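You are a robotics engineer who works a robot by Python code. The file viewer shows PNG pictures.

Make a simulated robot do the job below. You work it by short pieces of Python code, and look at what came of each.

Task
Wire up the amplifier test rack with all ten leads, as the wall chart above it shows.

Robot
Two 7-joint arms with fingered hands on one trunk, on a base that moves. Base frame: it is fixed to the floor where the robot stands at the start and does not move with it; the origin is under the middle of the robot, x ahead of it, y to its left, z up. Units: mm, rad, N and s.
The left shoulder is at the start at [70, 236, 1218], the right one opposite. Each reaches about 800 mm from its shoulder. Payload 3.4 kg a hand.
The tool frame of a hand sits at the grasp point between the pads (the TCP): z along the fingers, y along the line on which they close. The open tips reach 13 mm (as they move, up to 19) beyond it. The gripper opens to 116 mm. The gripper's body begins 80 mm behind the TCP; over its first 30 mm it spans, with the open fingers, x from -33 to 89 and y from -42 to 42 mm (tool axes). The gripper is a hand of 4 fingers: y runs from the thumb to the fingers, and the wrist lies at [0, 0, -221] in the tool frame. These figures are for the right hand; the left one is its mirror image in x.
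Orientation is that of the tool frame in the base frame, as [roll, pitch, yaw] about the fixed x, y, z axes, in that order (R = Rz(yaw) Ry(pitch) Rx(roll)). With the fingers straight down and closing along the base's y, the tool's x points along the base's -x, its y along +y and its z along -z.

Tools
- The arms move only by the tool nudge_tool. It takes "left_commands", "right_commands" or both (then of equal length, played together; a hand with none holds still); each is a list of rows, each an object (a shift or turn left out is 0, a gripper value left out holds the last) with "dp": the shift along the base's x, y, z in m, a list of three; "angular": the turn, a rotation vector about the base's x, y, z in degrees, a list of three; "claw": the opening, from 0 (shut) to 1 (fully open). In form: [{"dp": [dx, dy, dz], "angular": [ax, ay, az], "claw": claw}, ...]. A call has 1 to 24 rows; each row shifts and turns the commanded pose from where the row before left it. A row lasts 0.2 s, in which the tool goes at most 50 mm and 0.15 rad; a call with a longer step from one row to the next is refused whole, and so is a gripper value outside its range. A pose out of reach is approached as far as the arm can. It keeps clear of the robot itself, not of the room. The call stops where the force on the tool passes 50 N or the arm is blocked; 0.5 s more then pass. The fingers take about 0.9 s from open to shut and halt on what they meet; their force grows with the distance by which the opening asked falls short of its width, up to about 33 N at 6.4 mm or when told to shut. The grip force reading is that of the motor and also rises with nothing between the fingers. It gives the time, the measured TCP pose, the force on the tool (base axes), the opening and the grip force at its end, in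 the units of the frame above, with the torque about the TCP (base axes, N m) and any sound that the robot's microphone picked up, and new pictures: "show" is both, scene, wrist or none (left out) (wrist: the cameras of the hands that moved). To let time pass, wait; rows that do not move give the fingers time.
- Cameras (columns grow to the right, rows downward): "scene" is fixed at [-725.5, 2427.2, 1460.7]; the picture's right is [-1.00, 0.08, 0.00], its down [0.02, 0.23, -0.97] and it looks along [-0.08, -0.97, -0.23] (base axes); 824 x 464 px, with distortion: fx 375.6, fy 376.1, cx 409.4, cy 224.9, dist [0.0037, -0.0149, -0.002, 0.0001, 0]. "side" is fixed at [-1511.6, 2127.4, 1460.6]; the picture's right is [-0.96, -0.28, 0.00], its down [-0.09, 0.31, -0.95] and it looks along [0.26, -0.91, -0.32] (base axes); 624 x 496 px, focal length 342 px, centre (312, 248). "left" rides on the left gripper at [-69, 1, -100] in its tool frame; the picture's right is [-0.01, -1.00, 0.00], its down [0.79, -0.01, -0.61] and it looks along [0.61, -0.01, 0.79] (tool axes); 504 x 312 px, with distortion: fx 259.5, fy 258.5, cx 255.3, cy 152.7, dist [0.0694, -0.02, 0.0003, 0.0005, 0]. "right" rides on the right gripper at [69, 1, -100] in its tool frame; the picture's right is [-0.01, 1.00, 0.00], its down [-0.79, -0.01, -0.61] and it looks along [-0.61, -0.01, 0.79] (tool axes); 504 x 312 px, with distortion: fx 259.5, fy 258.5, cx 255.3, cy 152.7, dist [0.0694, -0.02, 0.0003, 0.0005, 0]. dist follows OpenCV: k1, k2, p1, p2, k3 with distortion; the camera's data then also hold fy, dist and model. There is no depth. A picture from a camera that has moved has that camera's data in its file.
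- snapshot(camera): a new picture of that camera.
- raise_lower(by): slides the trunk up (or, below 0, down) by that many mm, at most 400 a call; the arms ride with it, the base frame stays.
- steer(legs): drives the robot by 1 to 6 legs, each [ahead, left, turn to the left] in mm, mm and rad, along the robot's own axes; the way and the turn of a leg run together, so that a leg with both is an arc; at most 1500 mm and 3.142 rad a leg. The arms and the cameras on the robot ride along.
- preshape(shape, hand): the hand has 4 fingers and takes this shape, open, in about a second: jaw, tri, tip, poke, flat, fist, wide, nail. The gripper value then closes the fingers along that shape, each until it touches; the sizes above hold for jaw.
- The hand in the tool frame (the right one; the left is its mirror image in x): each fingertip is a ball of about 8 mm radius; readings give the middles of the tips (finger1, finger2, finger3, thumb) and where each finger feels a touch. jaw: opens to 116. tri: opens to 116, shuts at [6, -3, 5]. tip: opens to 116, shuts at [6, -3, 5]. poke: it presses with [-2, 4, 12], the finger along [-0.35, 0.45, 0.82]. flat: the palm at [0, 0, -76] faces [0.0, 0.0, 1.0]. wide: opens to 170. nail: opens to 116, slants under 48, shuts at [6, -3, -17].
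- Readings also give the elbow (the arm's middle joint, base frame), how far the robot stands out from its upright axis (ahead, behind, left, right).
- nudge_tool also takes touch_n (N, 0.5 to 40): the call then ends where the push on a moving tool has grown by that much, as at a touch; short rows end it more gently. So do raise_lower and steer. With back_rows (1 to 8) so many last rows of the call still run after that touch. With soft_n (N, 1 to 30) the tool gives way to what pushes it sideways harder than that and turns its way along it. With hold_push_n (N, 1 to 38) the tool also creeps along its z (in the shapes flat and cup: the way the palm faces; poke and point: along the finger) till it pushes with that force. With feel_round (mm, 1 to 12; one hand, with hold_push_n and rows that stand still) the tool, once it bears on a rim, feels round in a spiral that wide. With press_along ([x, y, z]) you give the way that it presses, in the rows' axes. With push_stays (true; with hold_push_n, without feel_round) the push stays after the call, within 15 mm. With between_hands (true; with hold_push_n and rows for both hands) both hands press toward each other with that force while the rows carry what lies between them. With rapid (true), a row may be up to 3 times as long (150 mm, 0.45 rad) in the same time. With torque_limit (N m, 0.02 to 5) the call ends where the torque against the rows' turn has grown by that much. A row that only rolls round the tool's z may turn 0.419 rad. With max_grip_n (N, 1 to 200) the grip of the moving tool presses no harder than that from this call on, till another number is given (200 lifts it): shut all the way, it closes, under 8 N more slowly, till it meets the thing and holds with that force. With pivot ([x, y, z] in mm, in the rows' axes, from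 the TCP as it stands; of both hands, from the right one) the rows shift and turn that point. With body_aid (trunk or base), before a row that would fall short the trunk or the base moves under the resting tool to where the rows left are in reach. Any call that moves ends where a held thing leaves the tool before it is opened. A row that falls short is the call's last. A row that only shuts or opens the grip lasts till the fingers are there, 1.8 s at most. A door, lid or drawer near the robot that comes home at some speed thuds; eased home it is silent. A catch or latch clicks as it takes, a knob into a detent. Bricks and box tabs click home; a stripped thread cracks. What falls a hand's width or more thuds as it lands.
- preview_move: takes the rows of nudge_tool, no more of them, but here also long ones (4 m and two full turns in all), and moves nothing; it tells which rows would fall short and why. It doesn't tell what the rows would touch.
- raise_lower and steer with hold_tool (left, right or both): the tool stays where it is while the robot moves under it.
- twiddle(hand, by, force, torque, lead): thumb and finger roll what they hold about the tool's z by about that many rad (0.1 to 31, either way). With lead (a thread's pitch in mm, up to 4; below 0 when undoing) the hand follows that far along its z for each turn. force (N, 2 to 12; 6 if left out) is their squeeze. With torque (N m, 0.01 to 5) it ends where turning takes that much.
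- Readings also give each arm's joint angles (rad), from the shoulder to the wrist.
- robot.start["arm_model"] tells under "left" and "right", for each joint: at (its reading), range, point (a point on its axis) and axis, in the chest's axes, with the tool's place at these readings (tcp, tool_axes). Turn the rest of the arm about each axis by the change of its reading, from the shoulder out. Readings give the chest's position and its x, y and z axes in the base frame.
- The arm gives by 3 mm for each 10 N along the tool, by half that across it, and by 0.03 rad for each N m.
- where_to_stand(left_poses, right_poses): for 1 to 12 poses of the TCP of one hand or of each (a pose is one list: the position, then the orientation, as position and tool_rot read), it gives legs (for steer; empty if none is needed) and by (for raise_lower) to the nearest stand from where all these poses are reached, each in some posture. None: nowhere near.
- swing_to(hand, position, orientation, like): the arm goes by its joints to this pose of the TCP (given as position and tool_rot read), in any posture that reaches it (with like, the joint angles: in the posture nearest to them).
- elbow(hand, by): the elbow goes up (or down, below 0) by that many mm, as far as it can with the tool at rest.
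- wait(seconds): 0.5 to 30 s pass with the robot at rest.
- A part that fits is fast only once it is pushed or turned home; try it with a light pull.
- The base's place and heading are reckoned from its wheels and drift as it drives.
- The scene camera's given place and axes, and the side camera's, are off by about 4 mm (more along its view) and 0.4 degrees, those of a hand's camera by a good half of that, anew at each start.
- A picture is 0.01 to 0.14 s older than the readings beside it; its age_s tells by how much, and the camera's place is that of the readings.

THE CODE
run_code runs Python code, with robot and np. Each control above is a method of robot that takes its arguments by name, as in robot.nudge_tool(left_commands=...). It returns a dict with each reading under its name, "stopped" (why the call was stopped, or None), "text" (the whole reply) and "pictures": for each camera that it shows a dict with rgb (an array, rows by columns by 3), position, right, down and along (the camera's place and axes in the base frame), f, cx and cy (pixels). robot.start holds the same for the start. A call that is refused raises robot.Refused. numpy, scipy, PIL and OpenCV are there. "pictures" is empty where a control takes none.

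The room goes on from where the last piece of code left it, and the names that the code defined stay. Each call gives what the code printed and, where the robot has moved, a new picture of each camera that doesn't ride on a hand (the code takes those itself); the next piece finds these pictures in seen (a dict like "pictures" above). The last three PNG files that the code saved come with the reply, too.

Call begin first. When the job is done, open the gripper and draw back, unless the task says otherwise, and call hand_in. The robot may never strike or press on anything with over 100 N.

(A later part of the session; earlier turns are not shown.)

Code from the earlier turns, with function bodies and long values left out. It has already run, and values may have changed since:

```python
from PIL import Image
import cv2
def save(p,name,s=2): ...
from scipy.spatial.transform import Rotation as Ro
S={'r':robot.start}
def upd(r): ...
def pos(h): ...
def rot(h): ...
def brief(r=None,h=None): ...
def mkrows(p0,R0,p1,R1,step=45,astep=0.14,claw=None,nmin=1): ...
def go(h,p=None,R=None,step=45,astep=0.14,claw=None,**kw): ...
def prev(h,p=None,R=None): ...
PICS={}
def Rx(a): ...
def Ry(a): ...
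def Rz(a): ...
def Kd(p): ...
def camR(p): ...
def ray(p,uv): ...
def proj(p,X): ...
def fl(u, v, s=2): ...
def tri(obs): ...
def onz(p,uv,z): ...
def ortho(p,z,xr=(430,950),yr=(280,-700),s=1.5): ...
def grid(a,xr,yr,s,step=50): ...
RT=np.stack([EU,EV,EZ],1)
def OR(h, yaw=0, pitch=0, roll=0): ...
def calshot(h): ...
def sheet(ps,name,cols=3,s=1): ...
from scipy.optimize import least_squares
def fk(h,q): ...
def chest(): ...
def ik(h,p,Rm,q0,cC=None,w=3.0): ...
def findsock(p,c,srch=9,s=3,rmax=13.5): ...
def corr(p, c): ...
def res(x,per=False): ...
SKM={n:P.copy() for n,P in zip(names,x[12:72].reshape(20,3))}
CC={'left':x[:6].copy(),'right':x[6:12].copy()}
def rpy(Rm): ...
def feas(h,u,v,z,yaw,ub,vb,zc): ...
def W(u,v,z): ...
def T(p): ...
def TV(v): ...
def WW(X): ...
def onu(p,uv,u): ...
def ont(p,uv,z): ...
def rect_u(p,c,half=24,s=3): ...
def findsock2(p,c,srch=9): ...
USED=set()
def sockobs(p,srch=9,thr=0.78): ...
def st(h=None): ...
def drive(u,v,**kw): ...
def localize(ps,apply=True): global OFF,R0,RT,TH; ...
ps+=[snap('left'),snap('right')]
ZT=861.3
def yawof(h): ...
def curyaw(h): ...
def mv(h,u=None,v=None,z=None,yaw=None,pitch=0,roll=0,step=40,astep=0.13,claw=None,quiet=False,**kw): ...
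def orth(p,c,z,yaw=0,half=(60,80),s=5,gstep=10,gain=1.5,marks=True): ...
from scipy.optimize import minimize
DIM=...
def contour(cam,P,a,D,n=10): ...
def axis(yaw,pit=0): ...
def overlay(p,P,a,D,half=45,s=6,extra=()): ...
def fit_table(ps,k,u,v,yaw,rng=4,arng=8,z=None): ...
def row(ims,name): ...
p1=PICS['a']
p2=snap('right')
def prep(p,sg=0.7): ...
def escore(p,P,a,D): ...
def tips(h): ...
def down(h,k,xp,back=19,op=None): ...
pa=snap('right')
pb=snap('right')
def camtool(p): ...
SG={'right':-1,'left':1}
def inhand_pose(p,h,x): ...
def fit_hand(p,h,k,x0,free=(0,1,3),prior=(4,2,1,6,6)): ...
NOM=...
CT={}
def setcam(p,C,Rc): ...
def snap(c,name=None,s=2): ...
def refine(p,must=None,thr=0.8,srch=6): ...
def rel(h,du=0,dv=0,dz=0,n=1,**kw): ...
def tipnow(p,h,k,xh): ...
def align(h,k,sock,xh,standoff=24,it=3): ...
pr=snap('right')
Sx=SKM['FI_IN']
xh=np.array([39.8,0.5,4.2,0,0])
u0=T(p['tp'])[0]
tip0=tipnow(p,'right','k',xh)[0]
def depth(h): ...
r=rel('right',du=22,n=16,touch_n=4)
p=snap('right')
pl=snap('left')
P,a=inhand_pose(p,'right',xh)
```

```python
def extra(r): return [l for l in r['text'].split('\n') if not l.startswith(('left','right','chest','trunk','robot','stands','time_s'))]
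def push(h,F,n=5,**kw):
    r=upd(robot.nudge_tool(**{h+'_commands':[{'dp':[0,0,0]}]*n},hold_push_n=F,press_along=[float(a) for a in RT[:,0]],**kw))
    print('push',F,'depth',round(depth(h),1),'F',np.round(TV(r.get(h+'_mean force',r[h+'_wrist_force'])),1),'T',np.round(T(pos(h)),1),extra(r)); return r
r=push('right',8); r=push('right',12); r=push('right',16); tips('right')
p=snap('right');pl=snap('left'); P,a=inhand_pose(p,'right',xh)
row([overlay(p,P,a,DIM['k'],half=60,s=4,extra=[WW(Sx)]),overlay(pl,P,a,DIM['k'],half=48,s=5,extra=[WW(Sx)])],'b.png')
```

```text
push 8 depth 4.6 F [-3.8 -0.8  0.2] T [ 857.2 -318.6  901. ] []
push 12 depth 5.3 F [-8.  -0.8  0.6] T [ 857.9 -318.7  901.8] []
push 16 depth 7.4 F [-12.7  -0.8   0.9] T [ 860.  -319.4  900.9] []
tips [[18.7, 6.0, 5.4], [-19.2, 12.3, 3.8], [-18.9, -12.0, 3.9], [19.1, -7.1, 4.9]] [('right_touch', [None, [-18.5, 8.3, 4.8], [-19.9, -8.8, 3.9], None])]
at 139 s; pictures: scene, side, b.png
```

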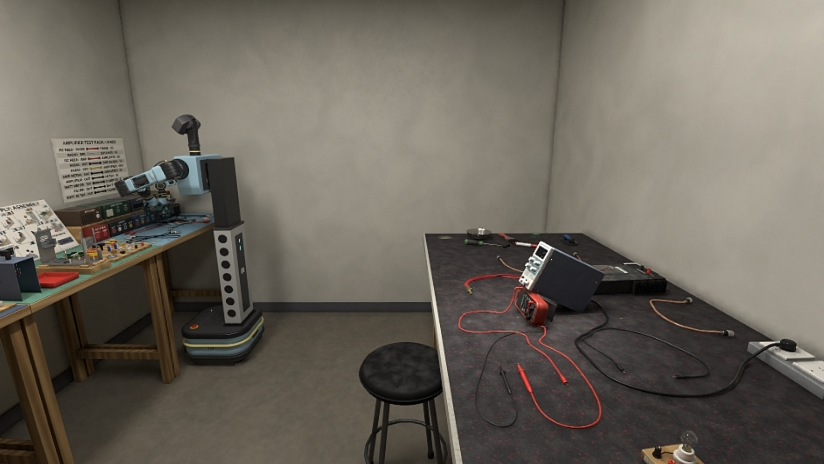

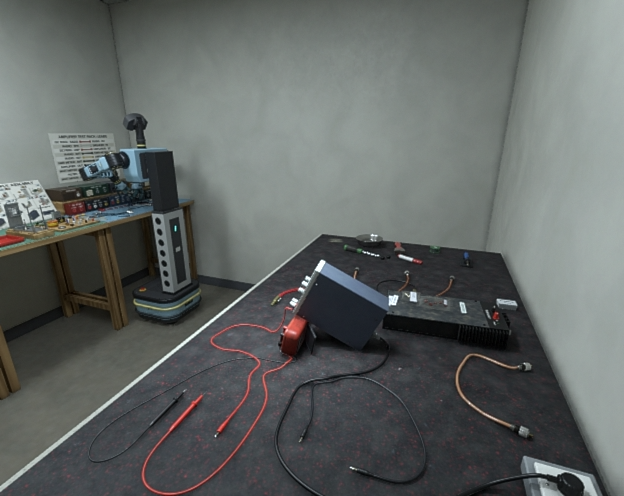

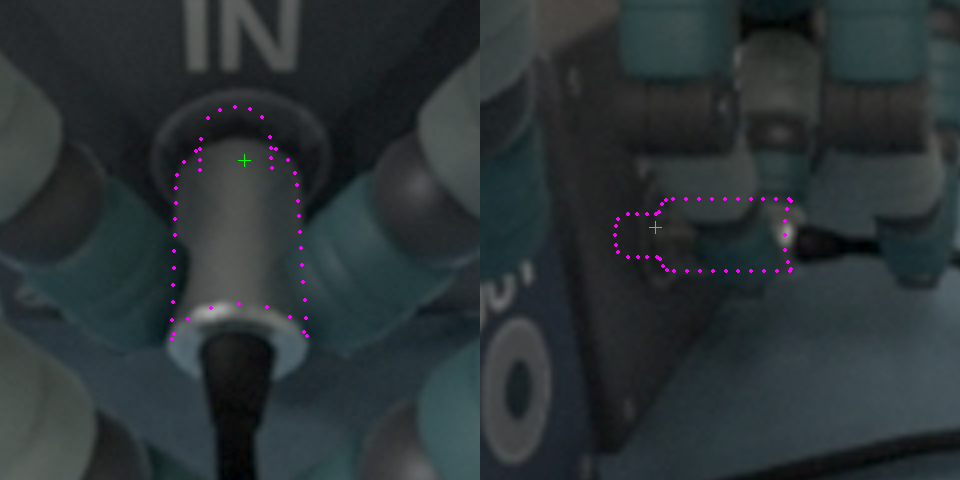

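```python
r=push('right',16,n=10); r=push('right',20,n=10); tips('right')
p=snap('right');pl=snap('left'); P,a=inhand_pose(p,'right',xh)
row([overlay(p,P,a,DIM['k'],half=60,s=4,extra=[WW(Sx)]),overlay(pl,P,a,DIM['k'],half=48,s=5,extra=[WW(Sx)])],'b.png')
```

```text
push 16 depth 12.1 F [-12.6  -1.7   1.6] T [ 864.7 -319.7  900.5] ['heard: snap']
push 20 depth 10.9 F [-18.3  -1.7   2.3] T [ 863.5 -319.7  901.2] []
tips [[18.7, 6.0, 5.4], [-19.2, 12.3, 3.8], [-18.9, -12.0, 3.9], [19.1, -7.1, 4.9]] [('right_touch', [None, [-19.4, 8.3, 3.3], [-18.6, -7.9, 4.0], None])]
at 144 s; pictures: scene, side, b.png
```

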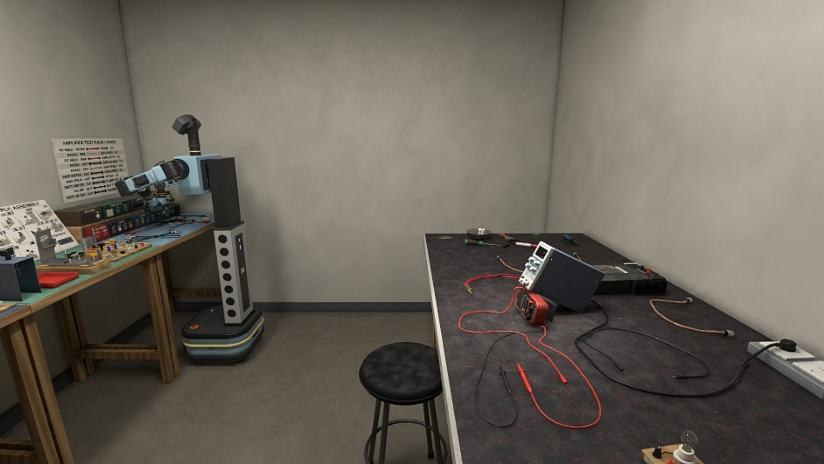

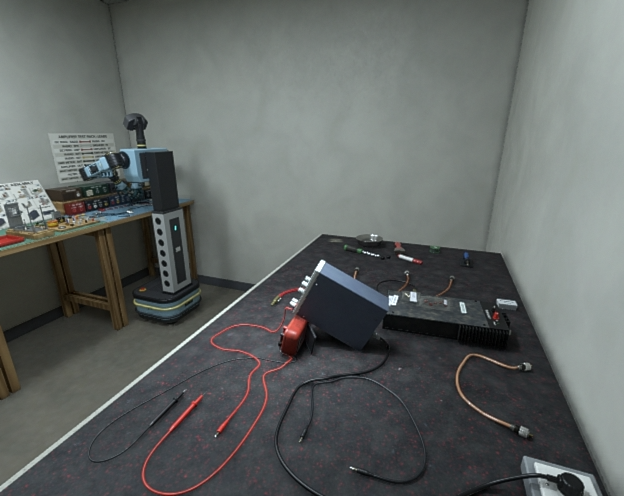

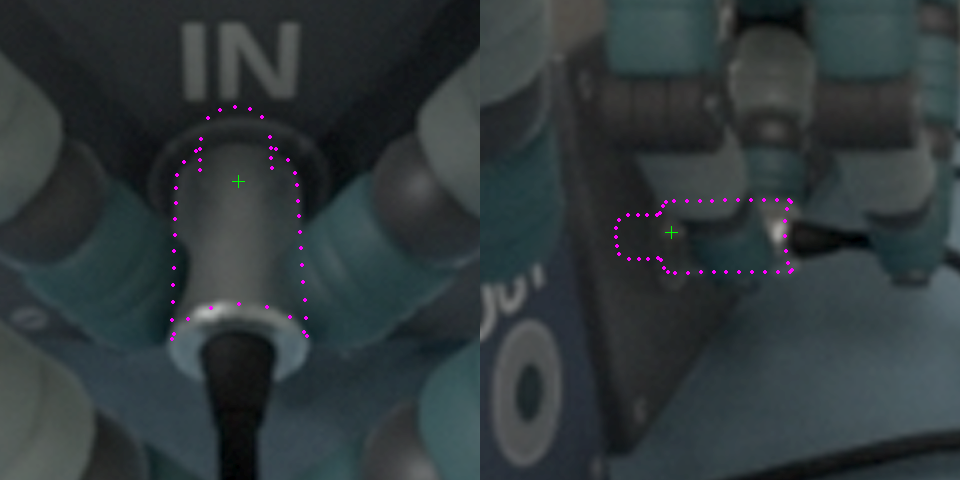

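```python
def force(h):
    r=upd(robot.wait(seconds=0.5)); return TV(r[h+'_mean force'])
print('rest',force('right'))
for i in range(3):
    rel('right',du=-1); F=force('right'); print(F,round(depth('right'),1))
    if F[0]>2: break
def release(h,k,up=60):
    upd(robot.nudge_tool(**{h+'_commands':[{'claw':(2*DIM[k]['R']+9)/116}]}))
    r=rel(h,du=-4,dz=12,n=2); r=rel(h,du=-20,dz=up-12,n=3); 
    if extra(r): print(extra(r))
release('right','k'); USED.add('FI_IN')
pl=snap('left','a')
mv('left',740,150,1060,yaw=-60)
mv('right',720,-200,1060,yaw=0,claw=1); st()
p=snap('right','b')
```

```text
rest [-18.929  -1.523   2.17 ]
[-16.942  -1.41    1.63 ] 10.8
[-14.365  -1.913   1.44 ] 10.7
[-12.328  -0.371   0.75 ] 10.7
left T [ 741.8  150.2 1060.5] elb [ 619.  434. 1268.] F [ 0.4 -0.4 -0.2] w 115.8 g 0.1 q [ 1.52  0.92 -1.5   2.18  1.56 -1.62 -1.36]
right T [ 718.7 -199.8 1060.7] elb [ 582. -473. 1260.] F [-0.1  0.1  0.2] w 115.8 g 0.2 q [ 1.43  1.1  -1.4   2.3   1.55 -1.65 -0.37]
t 156.4 stop None chest z 1277.4
at 156 s; pictures: scene, side, a.png, b.png
```

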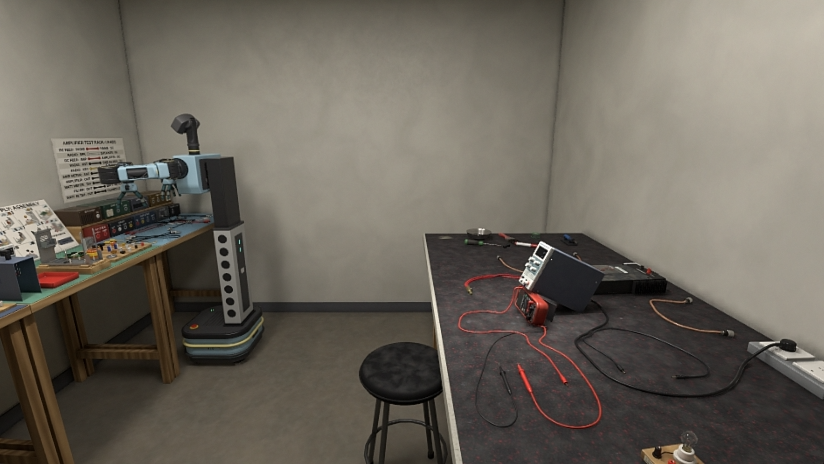

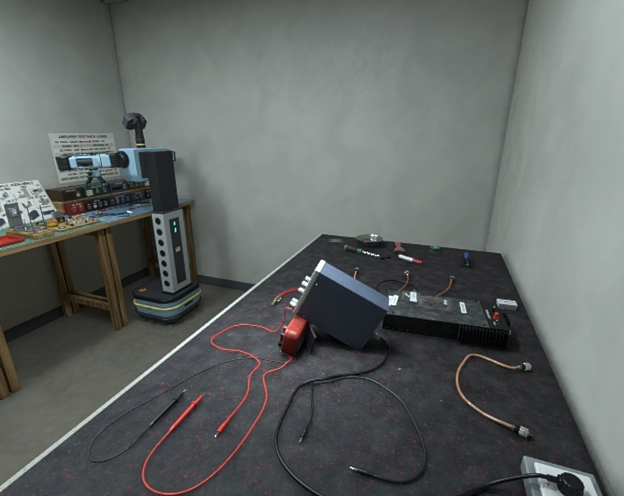

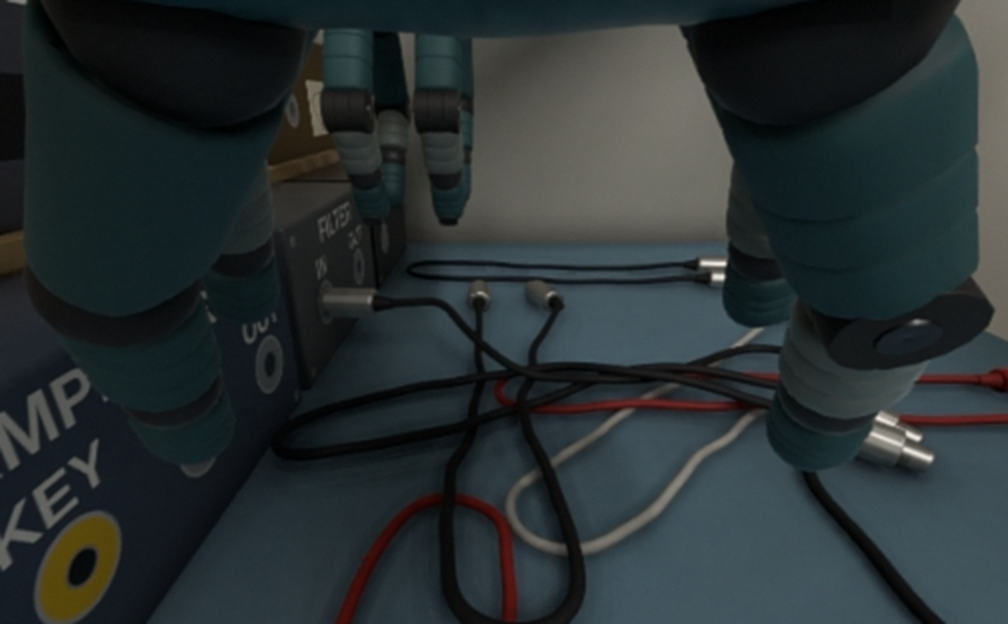

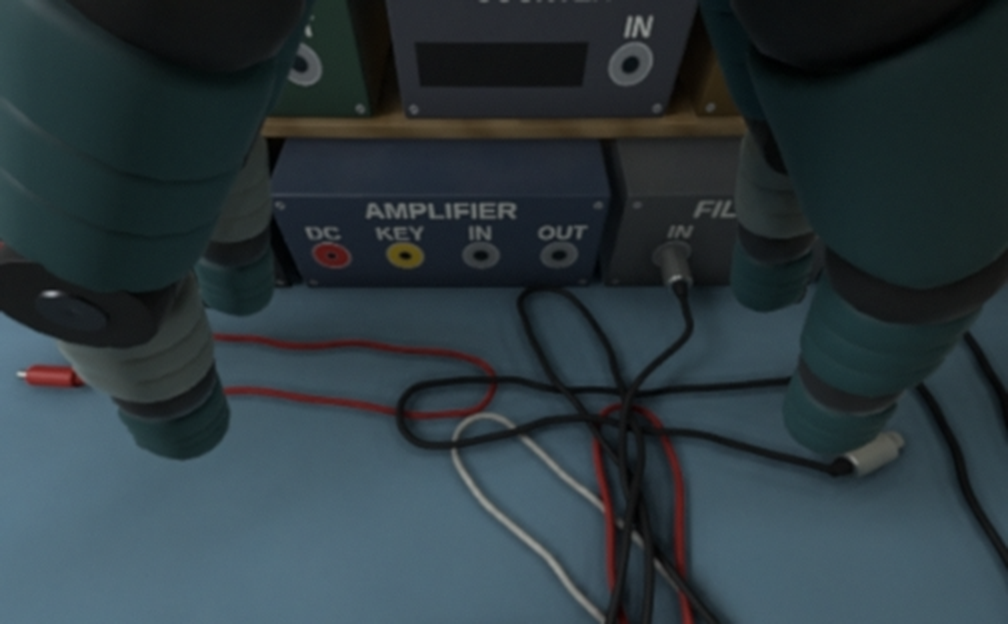

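```python
def topview(ps,name='top',ur=(470,930),vr=(320,-600),s=1.6,z=None,split=None):
    z=ZT+4 if z is None else z
    H=int((ur[1]-ur[0])*s);Wd=int((vr[0]-vr[1])*s)
    U,V=np.meshgrid(ur[1]-(np.arange(H)+.5)/s,vr[0]-(np.arange(Wd)+.5)/s,indexing='ij')
    X=WW(np.stack([U.ravel(),V.ravel(),np.full(U.size,z)],1)); best=np.full((H,Wd),1e9); out=np.zeros((H,Wd,3),np.uint8)
    for p in ps:
        uv=proj(p,X).astype(np.float32).reshape(H,Wd,2); im=cv2.remap(p['rgb'],uv[...,0],uv[...,1],cv2.INTER_CUBIC)
        d=np.abs(uv[...,0]-255)+1e4*((uv[...,1]<1)|(uv[...,1]>(296 if p['h']=='left' else 310))|(uv[...,0]<0)|(uv[...,0]>503))
        m=(d<best)&(d<1e4); g=(255*(im/255.)**(0.7 if p['h']=='right' else 0.8)).astype(np.uint8); out[m]=g[m]; best[m]=d[m]
    grid(out,ur,vr,s).save(name+'.png')
def survey(h,vs,u=650,z=1050,pitch=-18):
    upd(robot.preshape(shape='wide',hand=h)); o=[]
    for v in vs:
        mv(h,u,v,z,yaw=0,pitch=pitch); o.append(snap(h))
    mv(h,u+40,None,z,yaw=0)
    upd(robot.preshape(shape='jaw',hand=h))
    return o
SR=survey('right',[-170,-380]); st('right')
SL=survey('left',[150]); st('left')
topview(SR+SL)
```

```text
right T [ 691.8 -380.2 1048.4] elb [ 418. -516. 1285.] F [0.3 0.4 1. ] w 115.4 g 0.1 q [ 1.33  1.74 -1.37  2.29  1.58 -1.52 -1.02]
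t 162.6 stop None chest z 1276.1
left T [ 690.2  150.8 1048.5] elb [ 603.  446. 1268.] F [-0.2 -0.9 -0.4] w 115.3 g 0.1 q [ 1.56  1.   -1.55  2.38  1.57 -1.58 -0.19]
t 167.8 stop None chest z 1268.6
at 168 s; pictures: scene, side, top.png
```

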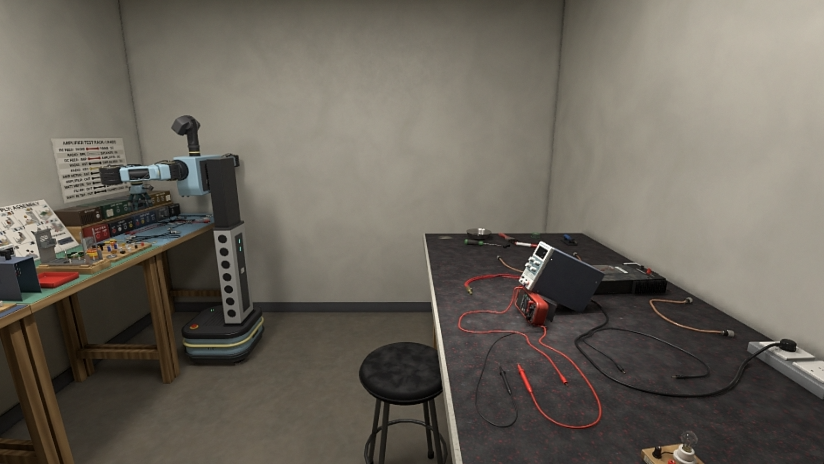

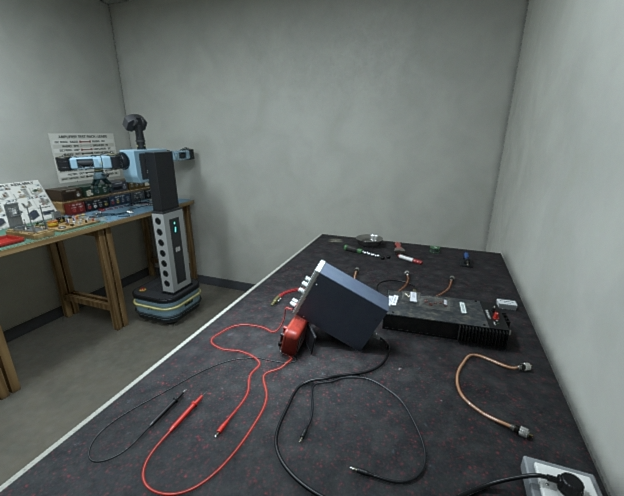

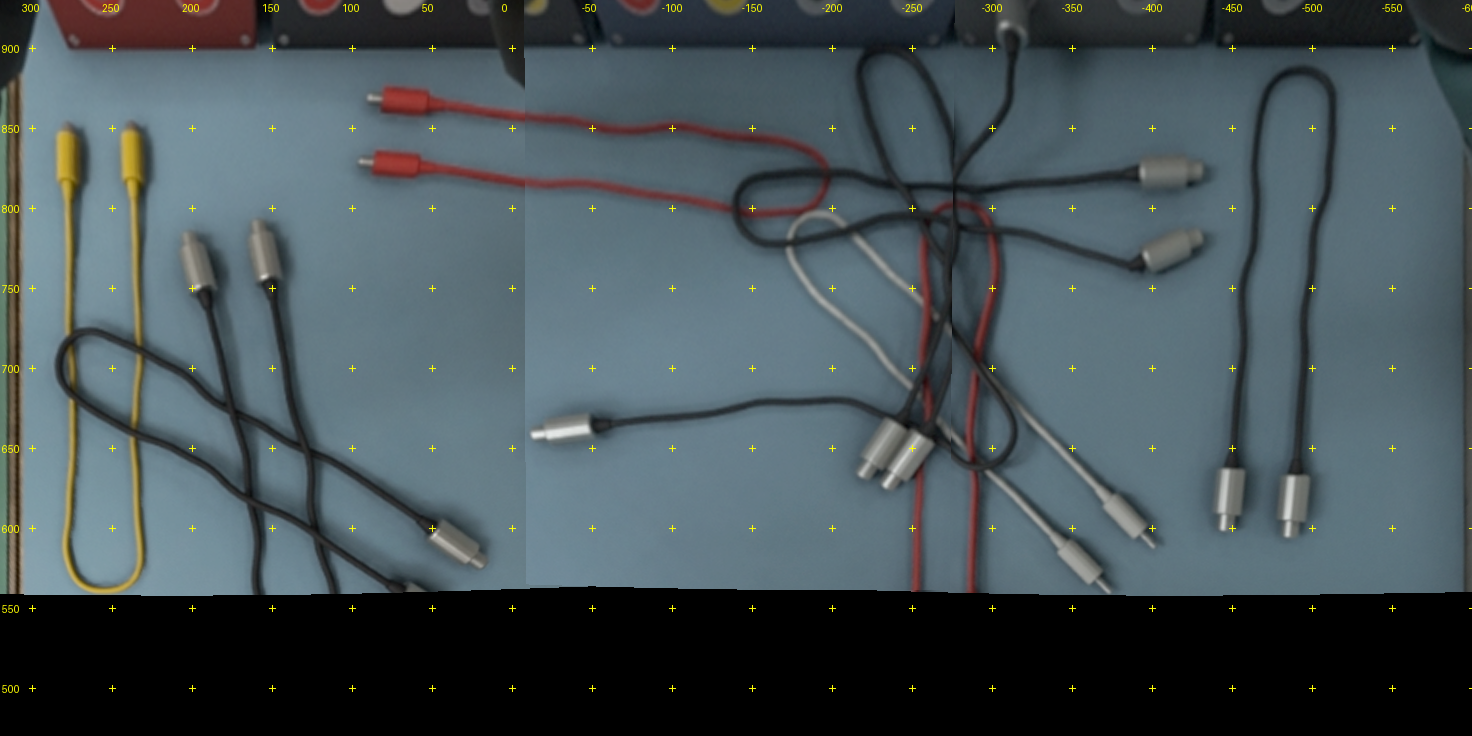

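```python
def dirv(y): return np.array([np.cos(np.radians(y)),np.sin(np.radians(y))])
def hover(h,k,u,v,yaw,rng=5,arng=12,z=None,show=True,zs=(950,925)):
    c=np.array([u,v])-dirv(yaw)*23
    if T(pos(h))[2]<zs[0]: mv(h,z=zs[0]+20)
    mv(h,c[0],c[1],max(zs[0],min(1010,T(pos(h))[2])),yaw=yaw,claw=0.6); mv(h,c[0],c[1],zs[0],yaw=yaw); q1=snap(h)
    x1,_=fit_table([q1],k,u,v,yaw,rng,arng,z)
    c=x1[:2]-dirv(x1[2])*23; mv(h,c[0],c[1],zs[1],yaw=x1[2]); q2=snap(h,'hov',s=1.5)
    x2,ims=fit_table([q2],k,*x1,rng=1.5,arng=4,z=z)
    if show: row(ims+[Image.open('hov.png')],'fit.png')
    return (x1+2*x2)/3
def fit_hand(ps,h,k,x0,free=(0,1,3),prior=(4,1.5,1,2.5,6)):
    D=DIM[k]; x0=np.array(x0,float); free=list(free)
    def f(y):
        x=x0.copy();x[free]=y; return -np.mean([escore(p,*inhand_pose(p,h,x),D) for p in ps])+0.05*np.sum(((x-x0)/prior)**2)
    best=None
    for dx in (-3,0,3):
        y0=x0[free].copy(); y0[0]+=dx
        s=minimize(f,y0,method='Nelder-Mead',options=dict(initial_simplex=y0+np.r_[np.zeros((1,len(free))),np.diag(np.array([1.5,1,1,3,3.])[free])],xatol=.03,fatol=1e-3))
        if best is None or s.fun<best.fun: best=s
    x=x0.copy();x[free]=best.x; print('in hand',np.round(x,1),'score',round(-best.fun,2)); return x
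def grab(h,k,xp,back=19,lift=45,op=None):
    down(h,k,xp,back,op)
    r=upd(robot.nudge_tool(**{h+'_commands':[{'claw':0}]})); tips(h); q0=snap(h)
    r=rel(h,dz=lift,n=int(np.ceil(lift/8))); tips(h); q1=snap(h)
    tc=r.get(h+'_touch'); 
    if not tc or tc[1] is None and tc[2] is None: print('NO GRIP?'); 
    zt=13-DIM[k]['R']-0.5
    xh=fit_hand([q0,q1],h,k,[19+back,0.3,zt,0,0])
    return xh,q1
def show(p,h,k,xh,sock=None,name='fit.png'):
    P,a=inhand_pose(p,h,xh)
    row([overlay(p,P,a,DIM[k],half=58,s=4,extra=[WW(SKM[sock])] if sock else []),Image.fromarray(p['rgb']).rotate(180).resize((756,468),Image.LANCZOS)],name)
mv('left',720,230,1060)
xp=hover('right','k',662,-37,97)
xh,q=grab('right','k',xp); show(q,'right','k',xh,name='b.png'); st('right')
```

```text
plug centre [659.  -39.6  97. ] score 2.56
plug centre [659.8 -39.6  97.3] score 2.44
down: err [ 0.1 -0.3] z 873.8 touch
tips [[19.4, 12.0, 4.1], [-19.0, 15.3, 4.8], [-19.0, -15.0, 5.7], [19.2, -10.0, 4.9]] [('right_touch', [None, [-18.9, 7.6, 5.4], [-19.2, -13.2, 13.4], None])]
tips [[19.3, 7.5, 4.4], [-19.4, 13.1, 3.8], [-18.6, -12.9, 3.5], [19.0, -6.1, 5.9]] [('right_touch', [None, [-18.0, 9.0, 3.6], [-19.4, -6.5, 4.0], None])]
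in hand [36.6  0.8  4.2 -0.1  0. ] score 2.4
right T [663.3 -63.9 918.4] elb [ 653. -367. 1170.] F [ 0.6 -0.6 -1.3] w 0.5 g 32.6 q [ 1.15  0.58 -1.66  2.18  1.09 -1.52 -1.63]
t 182.6 stop None chest z 1272.8
at 183 s; pictures: scene, side, hov.png, fit.png, b.png
```

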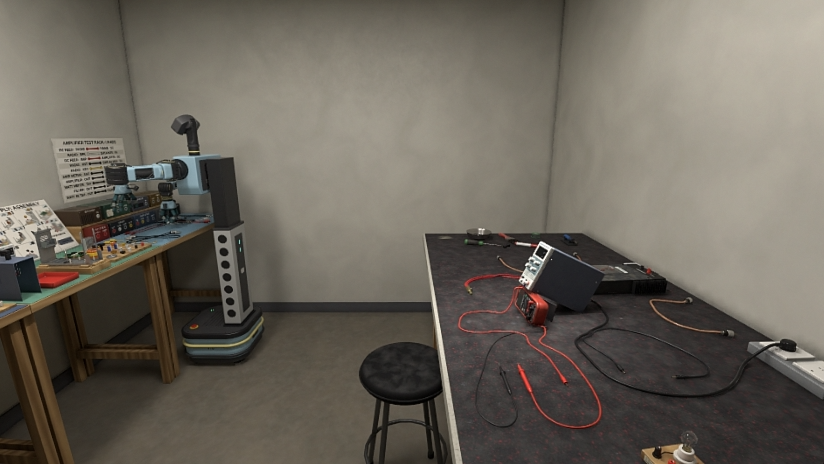

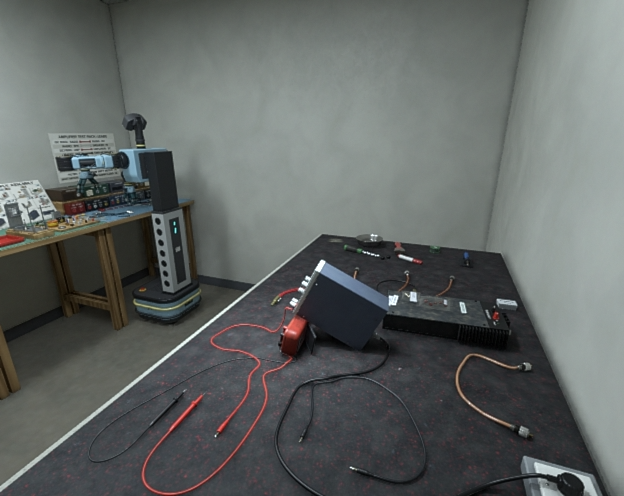

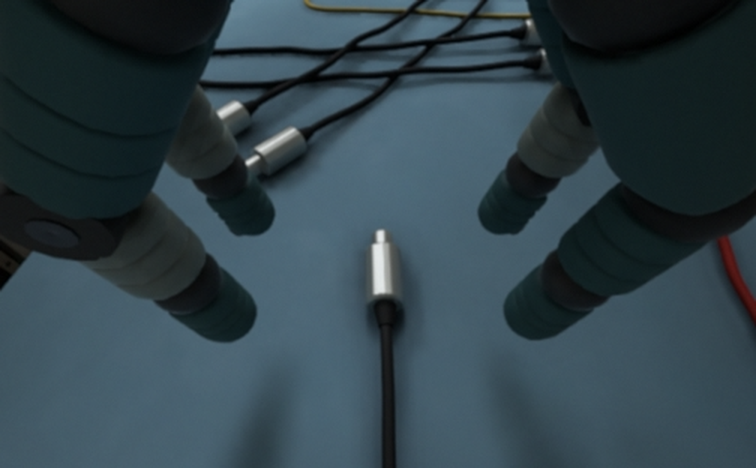

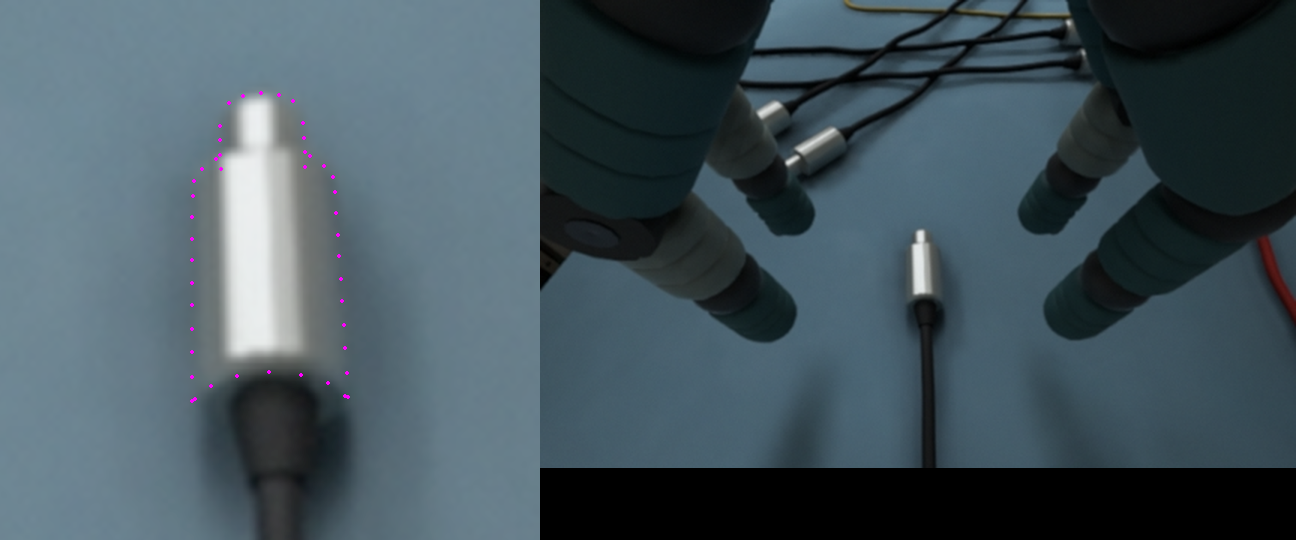

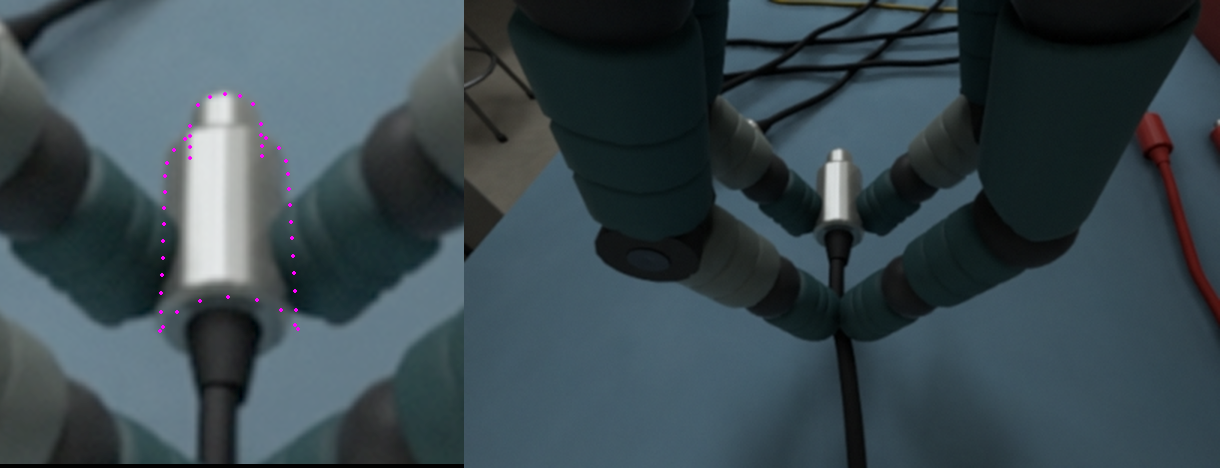

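```python
def grab(h,k,xp,back=19,lift=45,op=None):
    down(h,k,xp,back,op)
    upd(robot.nudge_tool(**{h+'_commands':[{'claw':0}]+[{'dp':[0,0,0]}]*3}))
    r=rel(h,dz=16,n=3); q0=snap(h)
    r=rel(h,dz=lift-16,n=int(np.ceil((lift-16)/8))); tips(h); q1=snap(h)
    tc=r.get(h+'_touch'); 
    if not tc or tc[1] is None and tc[2] is None: print('NO GRIP?'); 
    xh=fit_hand([q0,q1],h,k,[19+back,0.3,13-DIM[k]['R']-0.5,0,0])
    return xh,q1
def front(h,k,sock,xh,standoff=24,**kw):
    Sx=SKM[sock]; mv(h,Sx[0]-standoff-DIM[k]['l']-xh[0],Sx[1],Sx[2]+xh[2],yaw=0,step=15,**kw)
xh=fit_hand([q],'right','k',xh)
mv('right',740,-150,930,yaw=45,step=25,astep=0.1); st('right')
mv('right',800,-243,925,yaw=0,step=25,astep=0.1); st('right')
front('right','k','A_OUT',xh)
p,e=align('right','k','A_OUT',xh); show(p,'right','k',xh,'A_OUT')
```

```text
in hand [37.2  1.   4.2 -0.8  0. ] score 2.32
right T [ 739.1 -150.8  931.1] elb [ 615. -429. 1186.] F [ 0.8  1.2 -1. ] w 0.4 g 33.2 q [ 1.11  0.85 -1.47  2.09  1.18 -1.5  -1.12]
t 185.2 stop None chest z 1272.0
right T [ 801.5 -242.5  925. ] elb [ 587. -456. 1196.] F [-0.1 -0.8  0.7] w 0.5 g 33.5 q [ 1.08  1.   -1.38  1.88  1.24 -1.43 -0.69]
t 187.5 stop None chest z 1272.2
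align err [ 0.76 -1.89  1.61] axis yaw/pitch [-0.8 -0.3] ['A_OUT']
align err [-1.09  0.4   0.49] axis yaw/pitch [-0.8 -0.2] ['A_OUT']
align err [ 0.87  0.89 -1.13] axis yaw/pitch [-0.9 -0.2] ['A_OUT']
at 190 s; pictures: scene, side, fit.png
```

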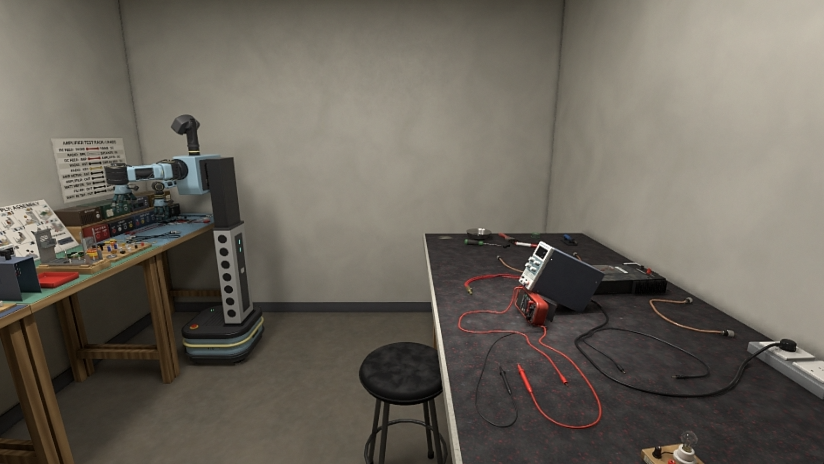

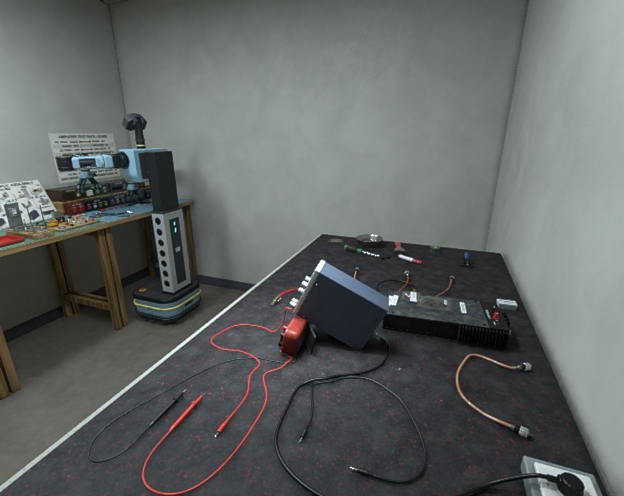

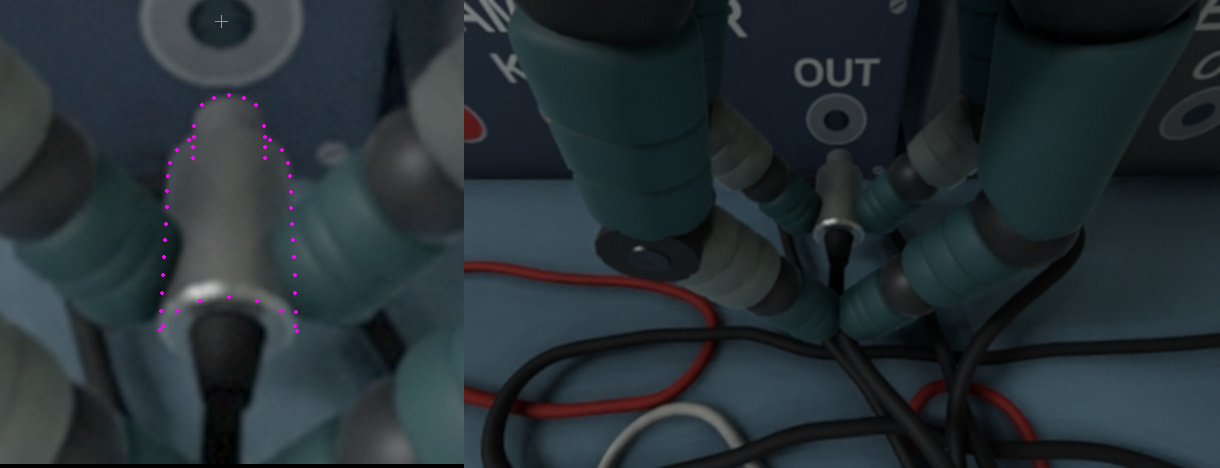

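```python
def align(h,k,sock,xh,standoff=24,it=4):
    Sx=SKM[sock]; moved=np.zeros(3); est=[]
    for i in range(it):
        p,seenn=refine(snap(h),sock); tip,a=tipnow(p,h,k,xh); e=Sx-[standoff,0,0]-tip
        est.append(e+moved); em=np.mean(est,0)-moved; e=np.array([em[0],e[1] if sock in seenn else em[1],em[2]])
        print('align',np.round(e,1),'axis',np.round(np.degrees([a[1],a[2]]),1),len(seenn),end=' | ')
        if (i>=1 and np.hypot(e[1],e[2])<0.5 and abs(e[0])<2.5) or i==it-1: break
        rel(h,*e,n=int(np.ceil(np.linalg.norm(e)/10))); moved+=e
    print(); return p,e
def enter(h,k,sock,xh,p,e,standoff=24):
    global u0,tip0,Sx
    Sx=SKM[sock]; u0=0.5*(T(p['tp'])[0]+T(pos(h))[0]); tip0=Sx-[standoff,0,0]-e
    rel(h,du=standoff-6+e[0],dv=e[1],dz=e[2],n=3,touch_n=6)
    r=rel(h,du=10+DIM[k]['l'],n=14,touch_n=3.5); d=depth(h)
    print('first touch depth',round(d,1),bool(r['stopped']),extra(r)[1:]); return d
def seat(h,k,Fs=(16,16,20)):
    got=False
    for F in Fs:
        r=push(h,F,n=12)
        if any('heard' in l for l in extra(r)): got=True; break
    if got: r=push(h,min(F,14),n=4)
    return got
def unload(h,pull=2.0):
    F=force(h)
    if F[0]<-3: rel(h,du=(F[0]+1)/2.3,n=2)
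    for i in range(6):
        F=force(h)
        if F[0]>pull: break
        rel(h,du=-min(1.5,max(0.6,(pull+0.5-F[0])/2.3)))
    print('pull',np.round(F,1),'depth',round(depth(h),1)); rel(h,du=max(0,F[0])/2.3); return F[0]>pull
d=enter('right','k','A_OUT',xh,p,np.array([0,0.9,-0.3]))
if d>2:
    ok=seat('right','k'); print(ok,unload('right'))
show(snap('right'),'right','k',xh,'A_OUT')
```

```text
first touch depth 3.1 True []
push 16 depth 10.3 F [-8.7  0.1  0.7] T [ 864.6 -244.6  902.9] ['heard: snap']
push 14 depth 10.5 F [-13.7  -0.3   1.6] T [ 864.8 -244.6  902.8] []
pull [ 2.4 -0.2 -0.8] depth 9.8
True True
at 200 s; pictures: scene, side, fit.png
```

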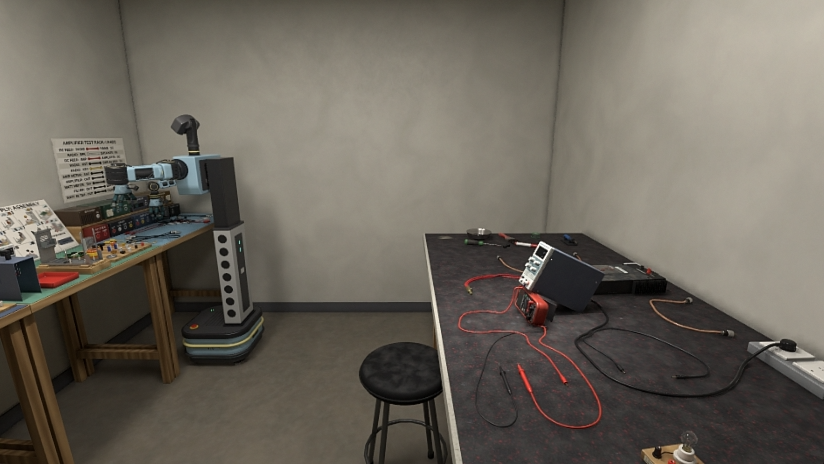

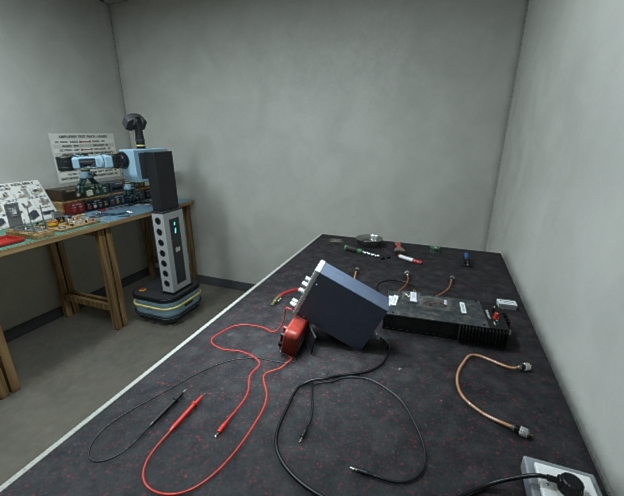

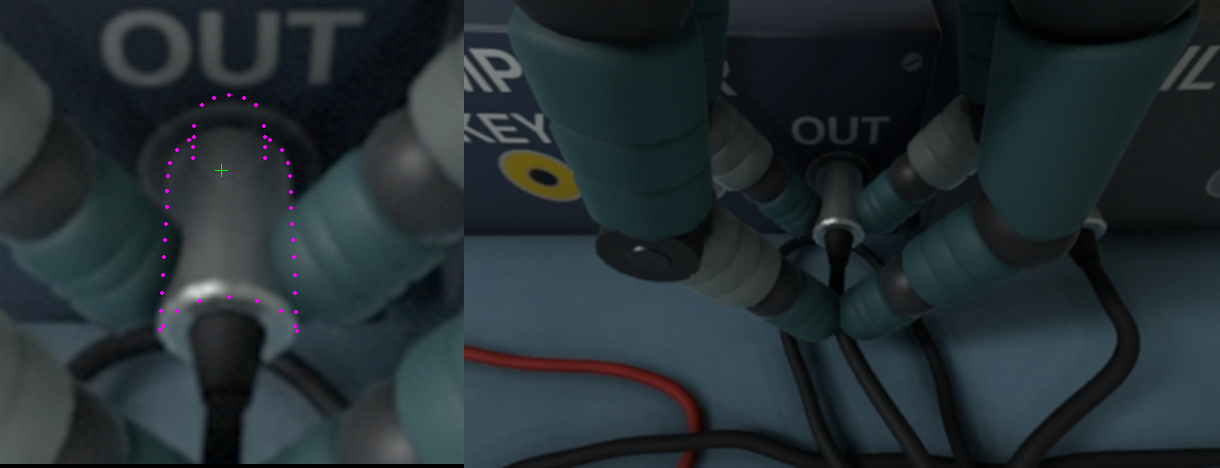

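```python
release('right','k'); USED.add('A_OUT')
mv('right',780,-240,1040)
SR=survey('right',[-270],z=1030); topview(SR,ur=(530,930),vr=(-20,-560),s=2.4)
```

```text
at 209 s; pictures: scene, side, top.png
```

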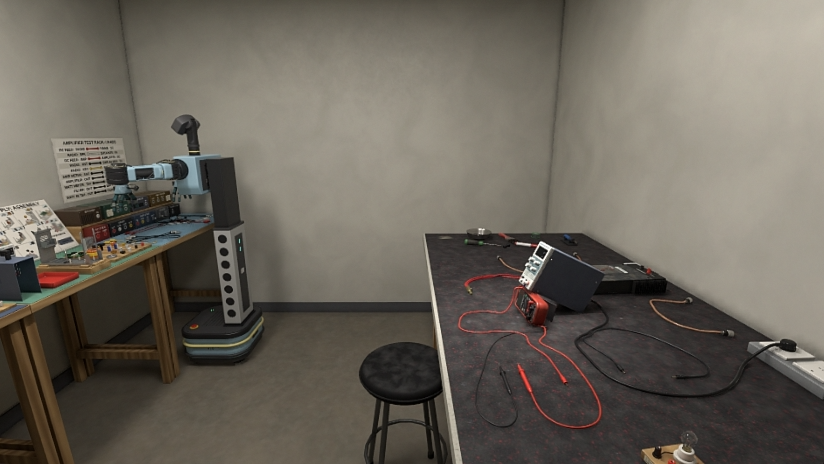

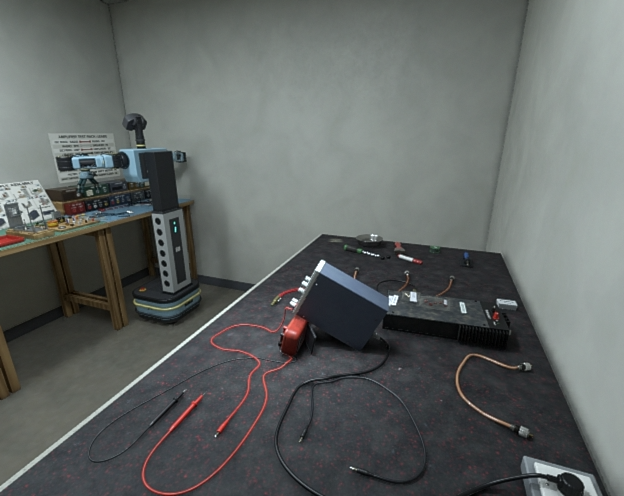

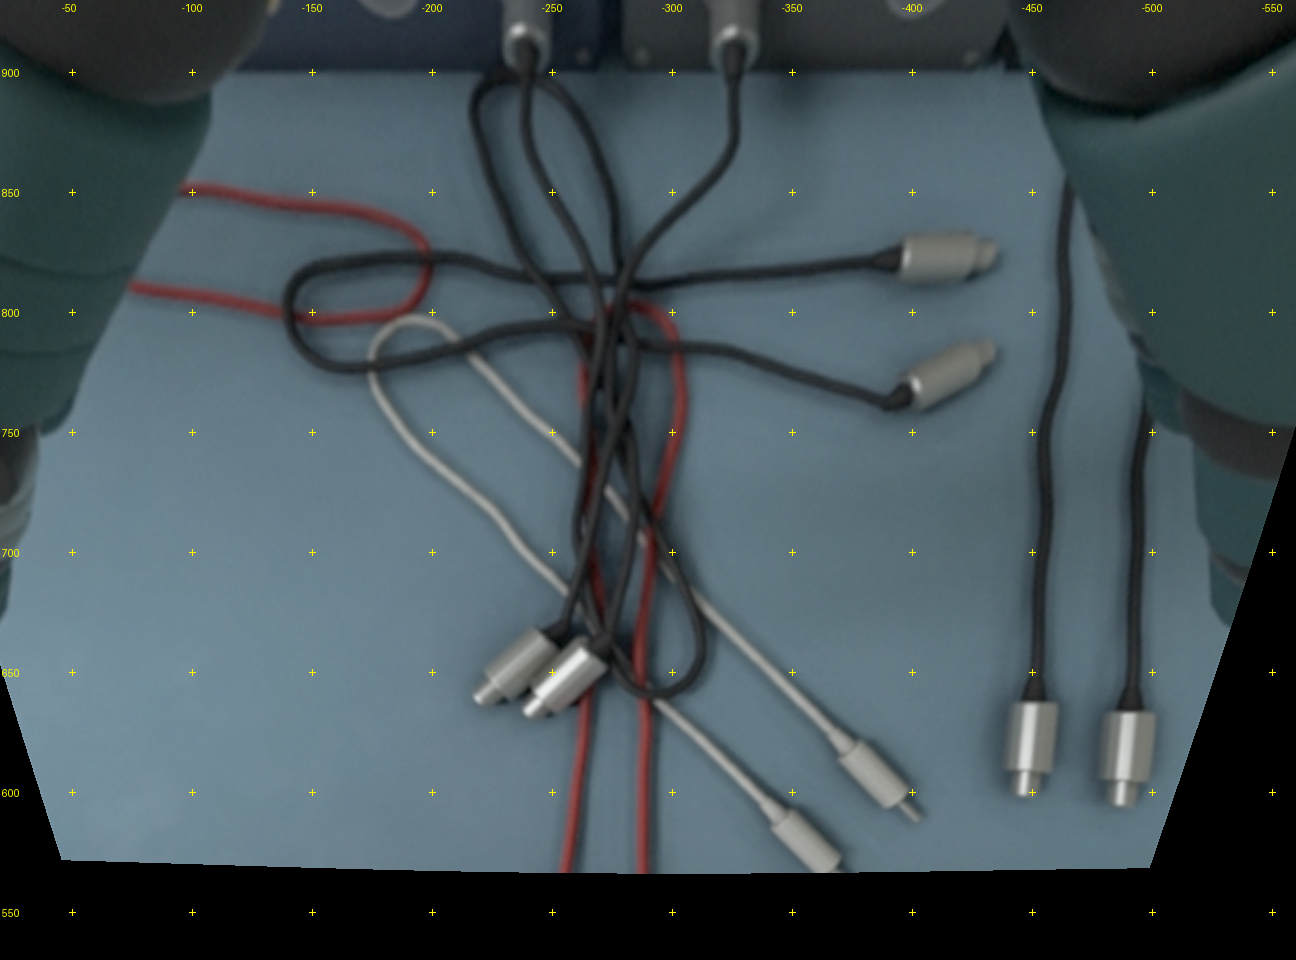

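```python
def hover(h,k,u,v,yaw,rng=5,arng=12,z=None,zs=(950,925)):
    global HOV
    c=np.array([u,v])-dirv(yaw)*23
    if T(pos(h))[2]<zs[0]: mv(h,z=zs[0]+20)
    mv(h,c[0],c[1],max(zs[0],min(1010,T(pos(h))[2])),yaw=yaw,claw=0.6); mv(h,c[0],c[1],zs[0],yaw=yaw); q1=snap(h)
    x1,_=fit_table([q1],k,u,v,yaw,rng,arng,z)
    c=x1[:2]-dirv(x1[2])*23; mv(h,c[0],c[1],zs[1],yaw=x1[2]); q2=snap(h)
    x2,ims=fit_table([q2],k,*x1,rng=1.5,arng=4,z=z)
    HOV=[ims[0].resize((400,400)),Image.fromarray((255*(q2['rgb']/255.)**0.75).astype(np.uint8)).rotate(180).resize((646,400),Image.LANCZOS)]
    return (x1+2*x2)/3
def show(p,h,k,xh,sock=None,name='fit.png',pre=()):
    P,a=inhand_pose(p,h,xh)
    row(list(pre)+[overlay(p,P,a,DIM[k],half=66,s=3,extra=[WW(SKM[sock])] if sock else []),Image.fromarray((255*(p['rgb']/255.)**0.75).astype(np.uint8)).rotate(180).resize((646,400),Image.LANCZOS)],name)
mv('right',700,-400,1020,yaw=-90,claw=0.6); st('right')
xp=hover('right','k',620,-489,-182); st('right'); print(S['r']['stands out']); row(HOV,'fit.png')
```

```text
right T [ 699.3 -398.5 1018.7] elb [ 420. -516. 1290.] F [-0.8 -0.2  0.3] w 69.9 g 0.0 q [ 1.02  1.75 -1.16  2.22  1.56 -1.4   0.5 ]
t 212.9 stop None chest z 1268.4
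plug centre [ 617.1 -488.1 -186.4] score 3.32
plug centre [ 615.5 -487.4 -186.1] score 3.14
right T [ 638.5 -490.8  924.9] elb [ 378. -510. 1310.] F [ 0.3 -0.2 -0.3] w 69.9 g 0.0 q [ 0.96  1.92 -1.52  2.07  1.49 -1.01  1.87]
t 218.6 stop None chest z 1270.7
[408.0, 263.0, 549.0, 562.0]
at 219 s; pictures: scene, side, fit.png
```

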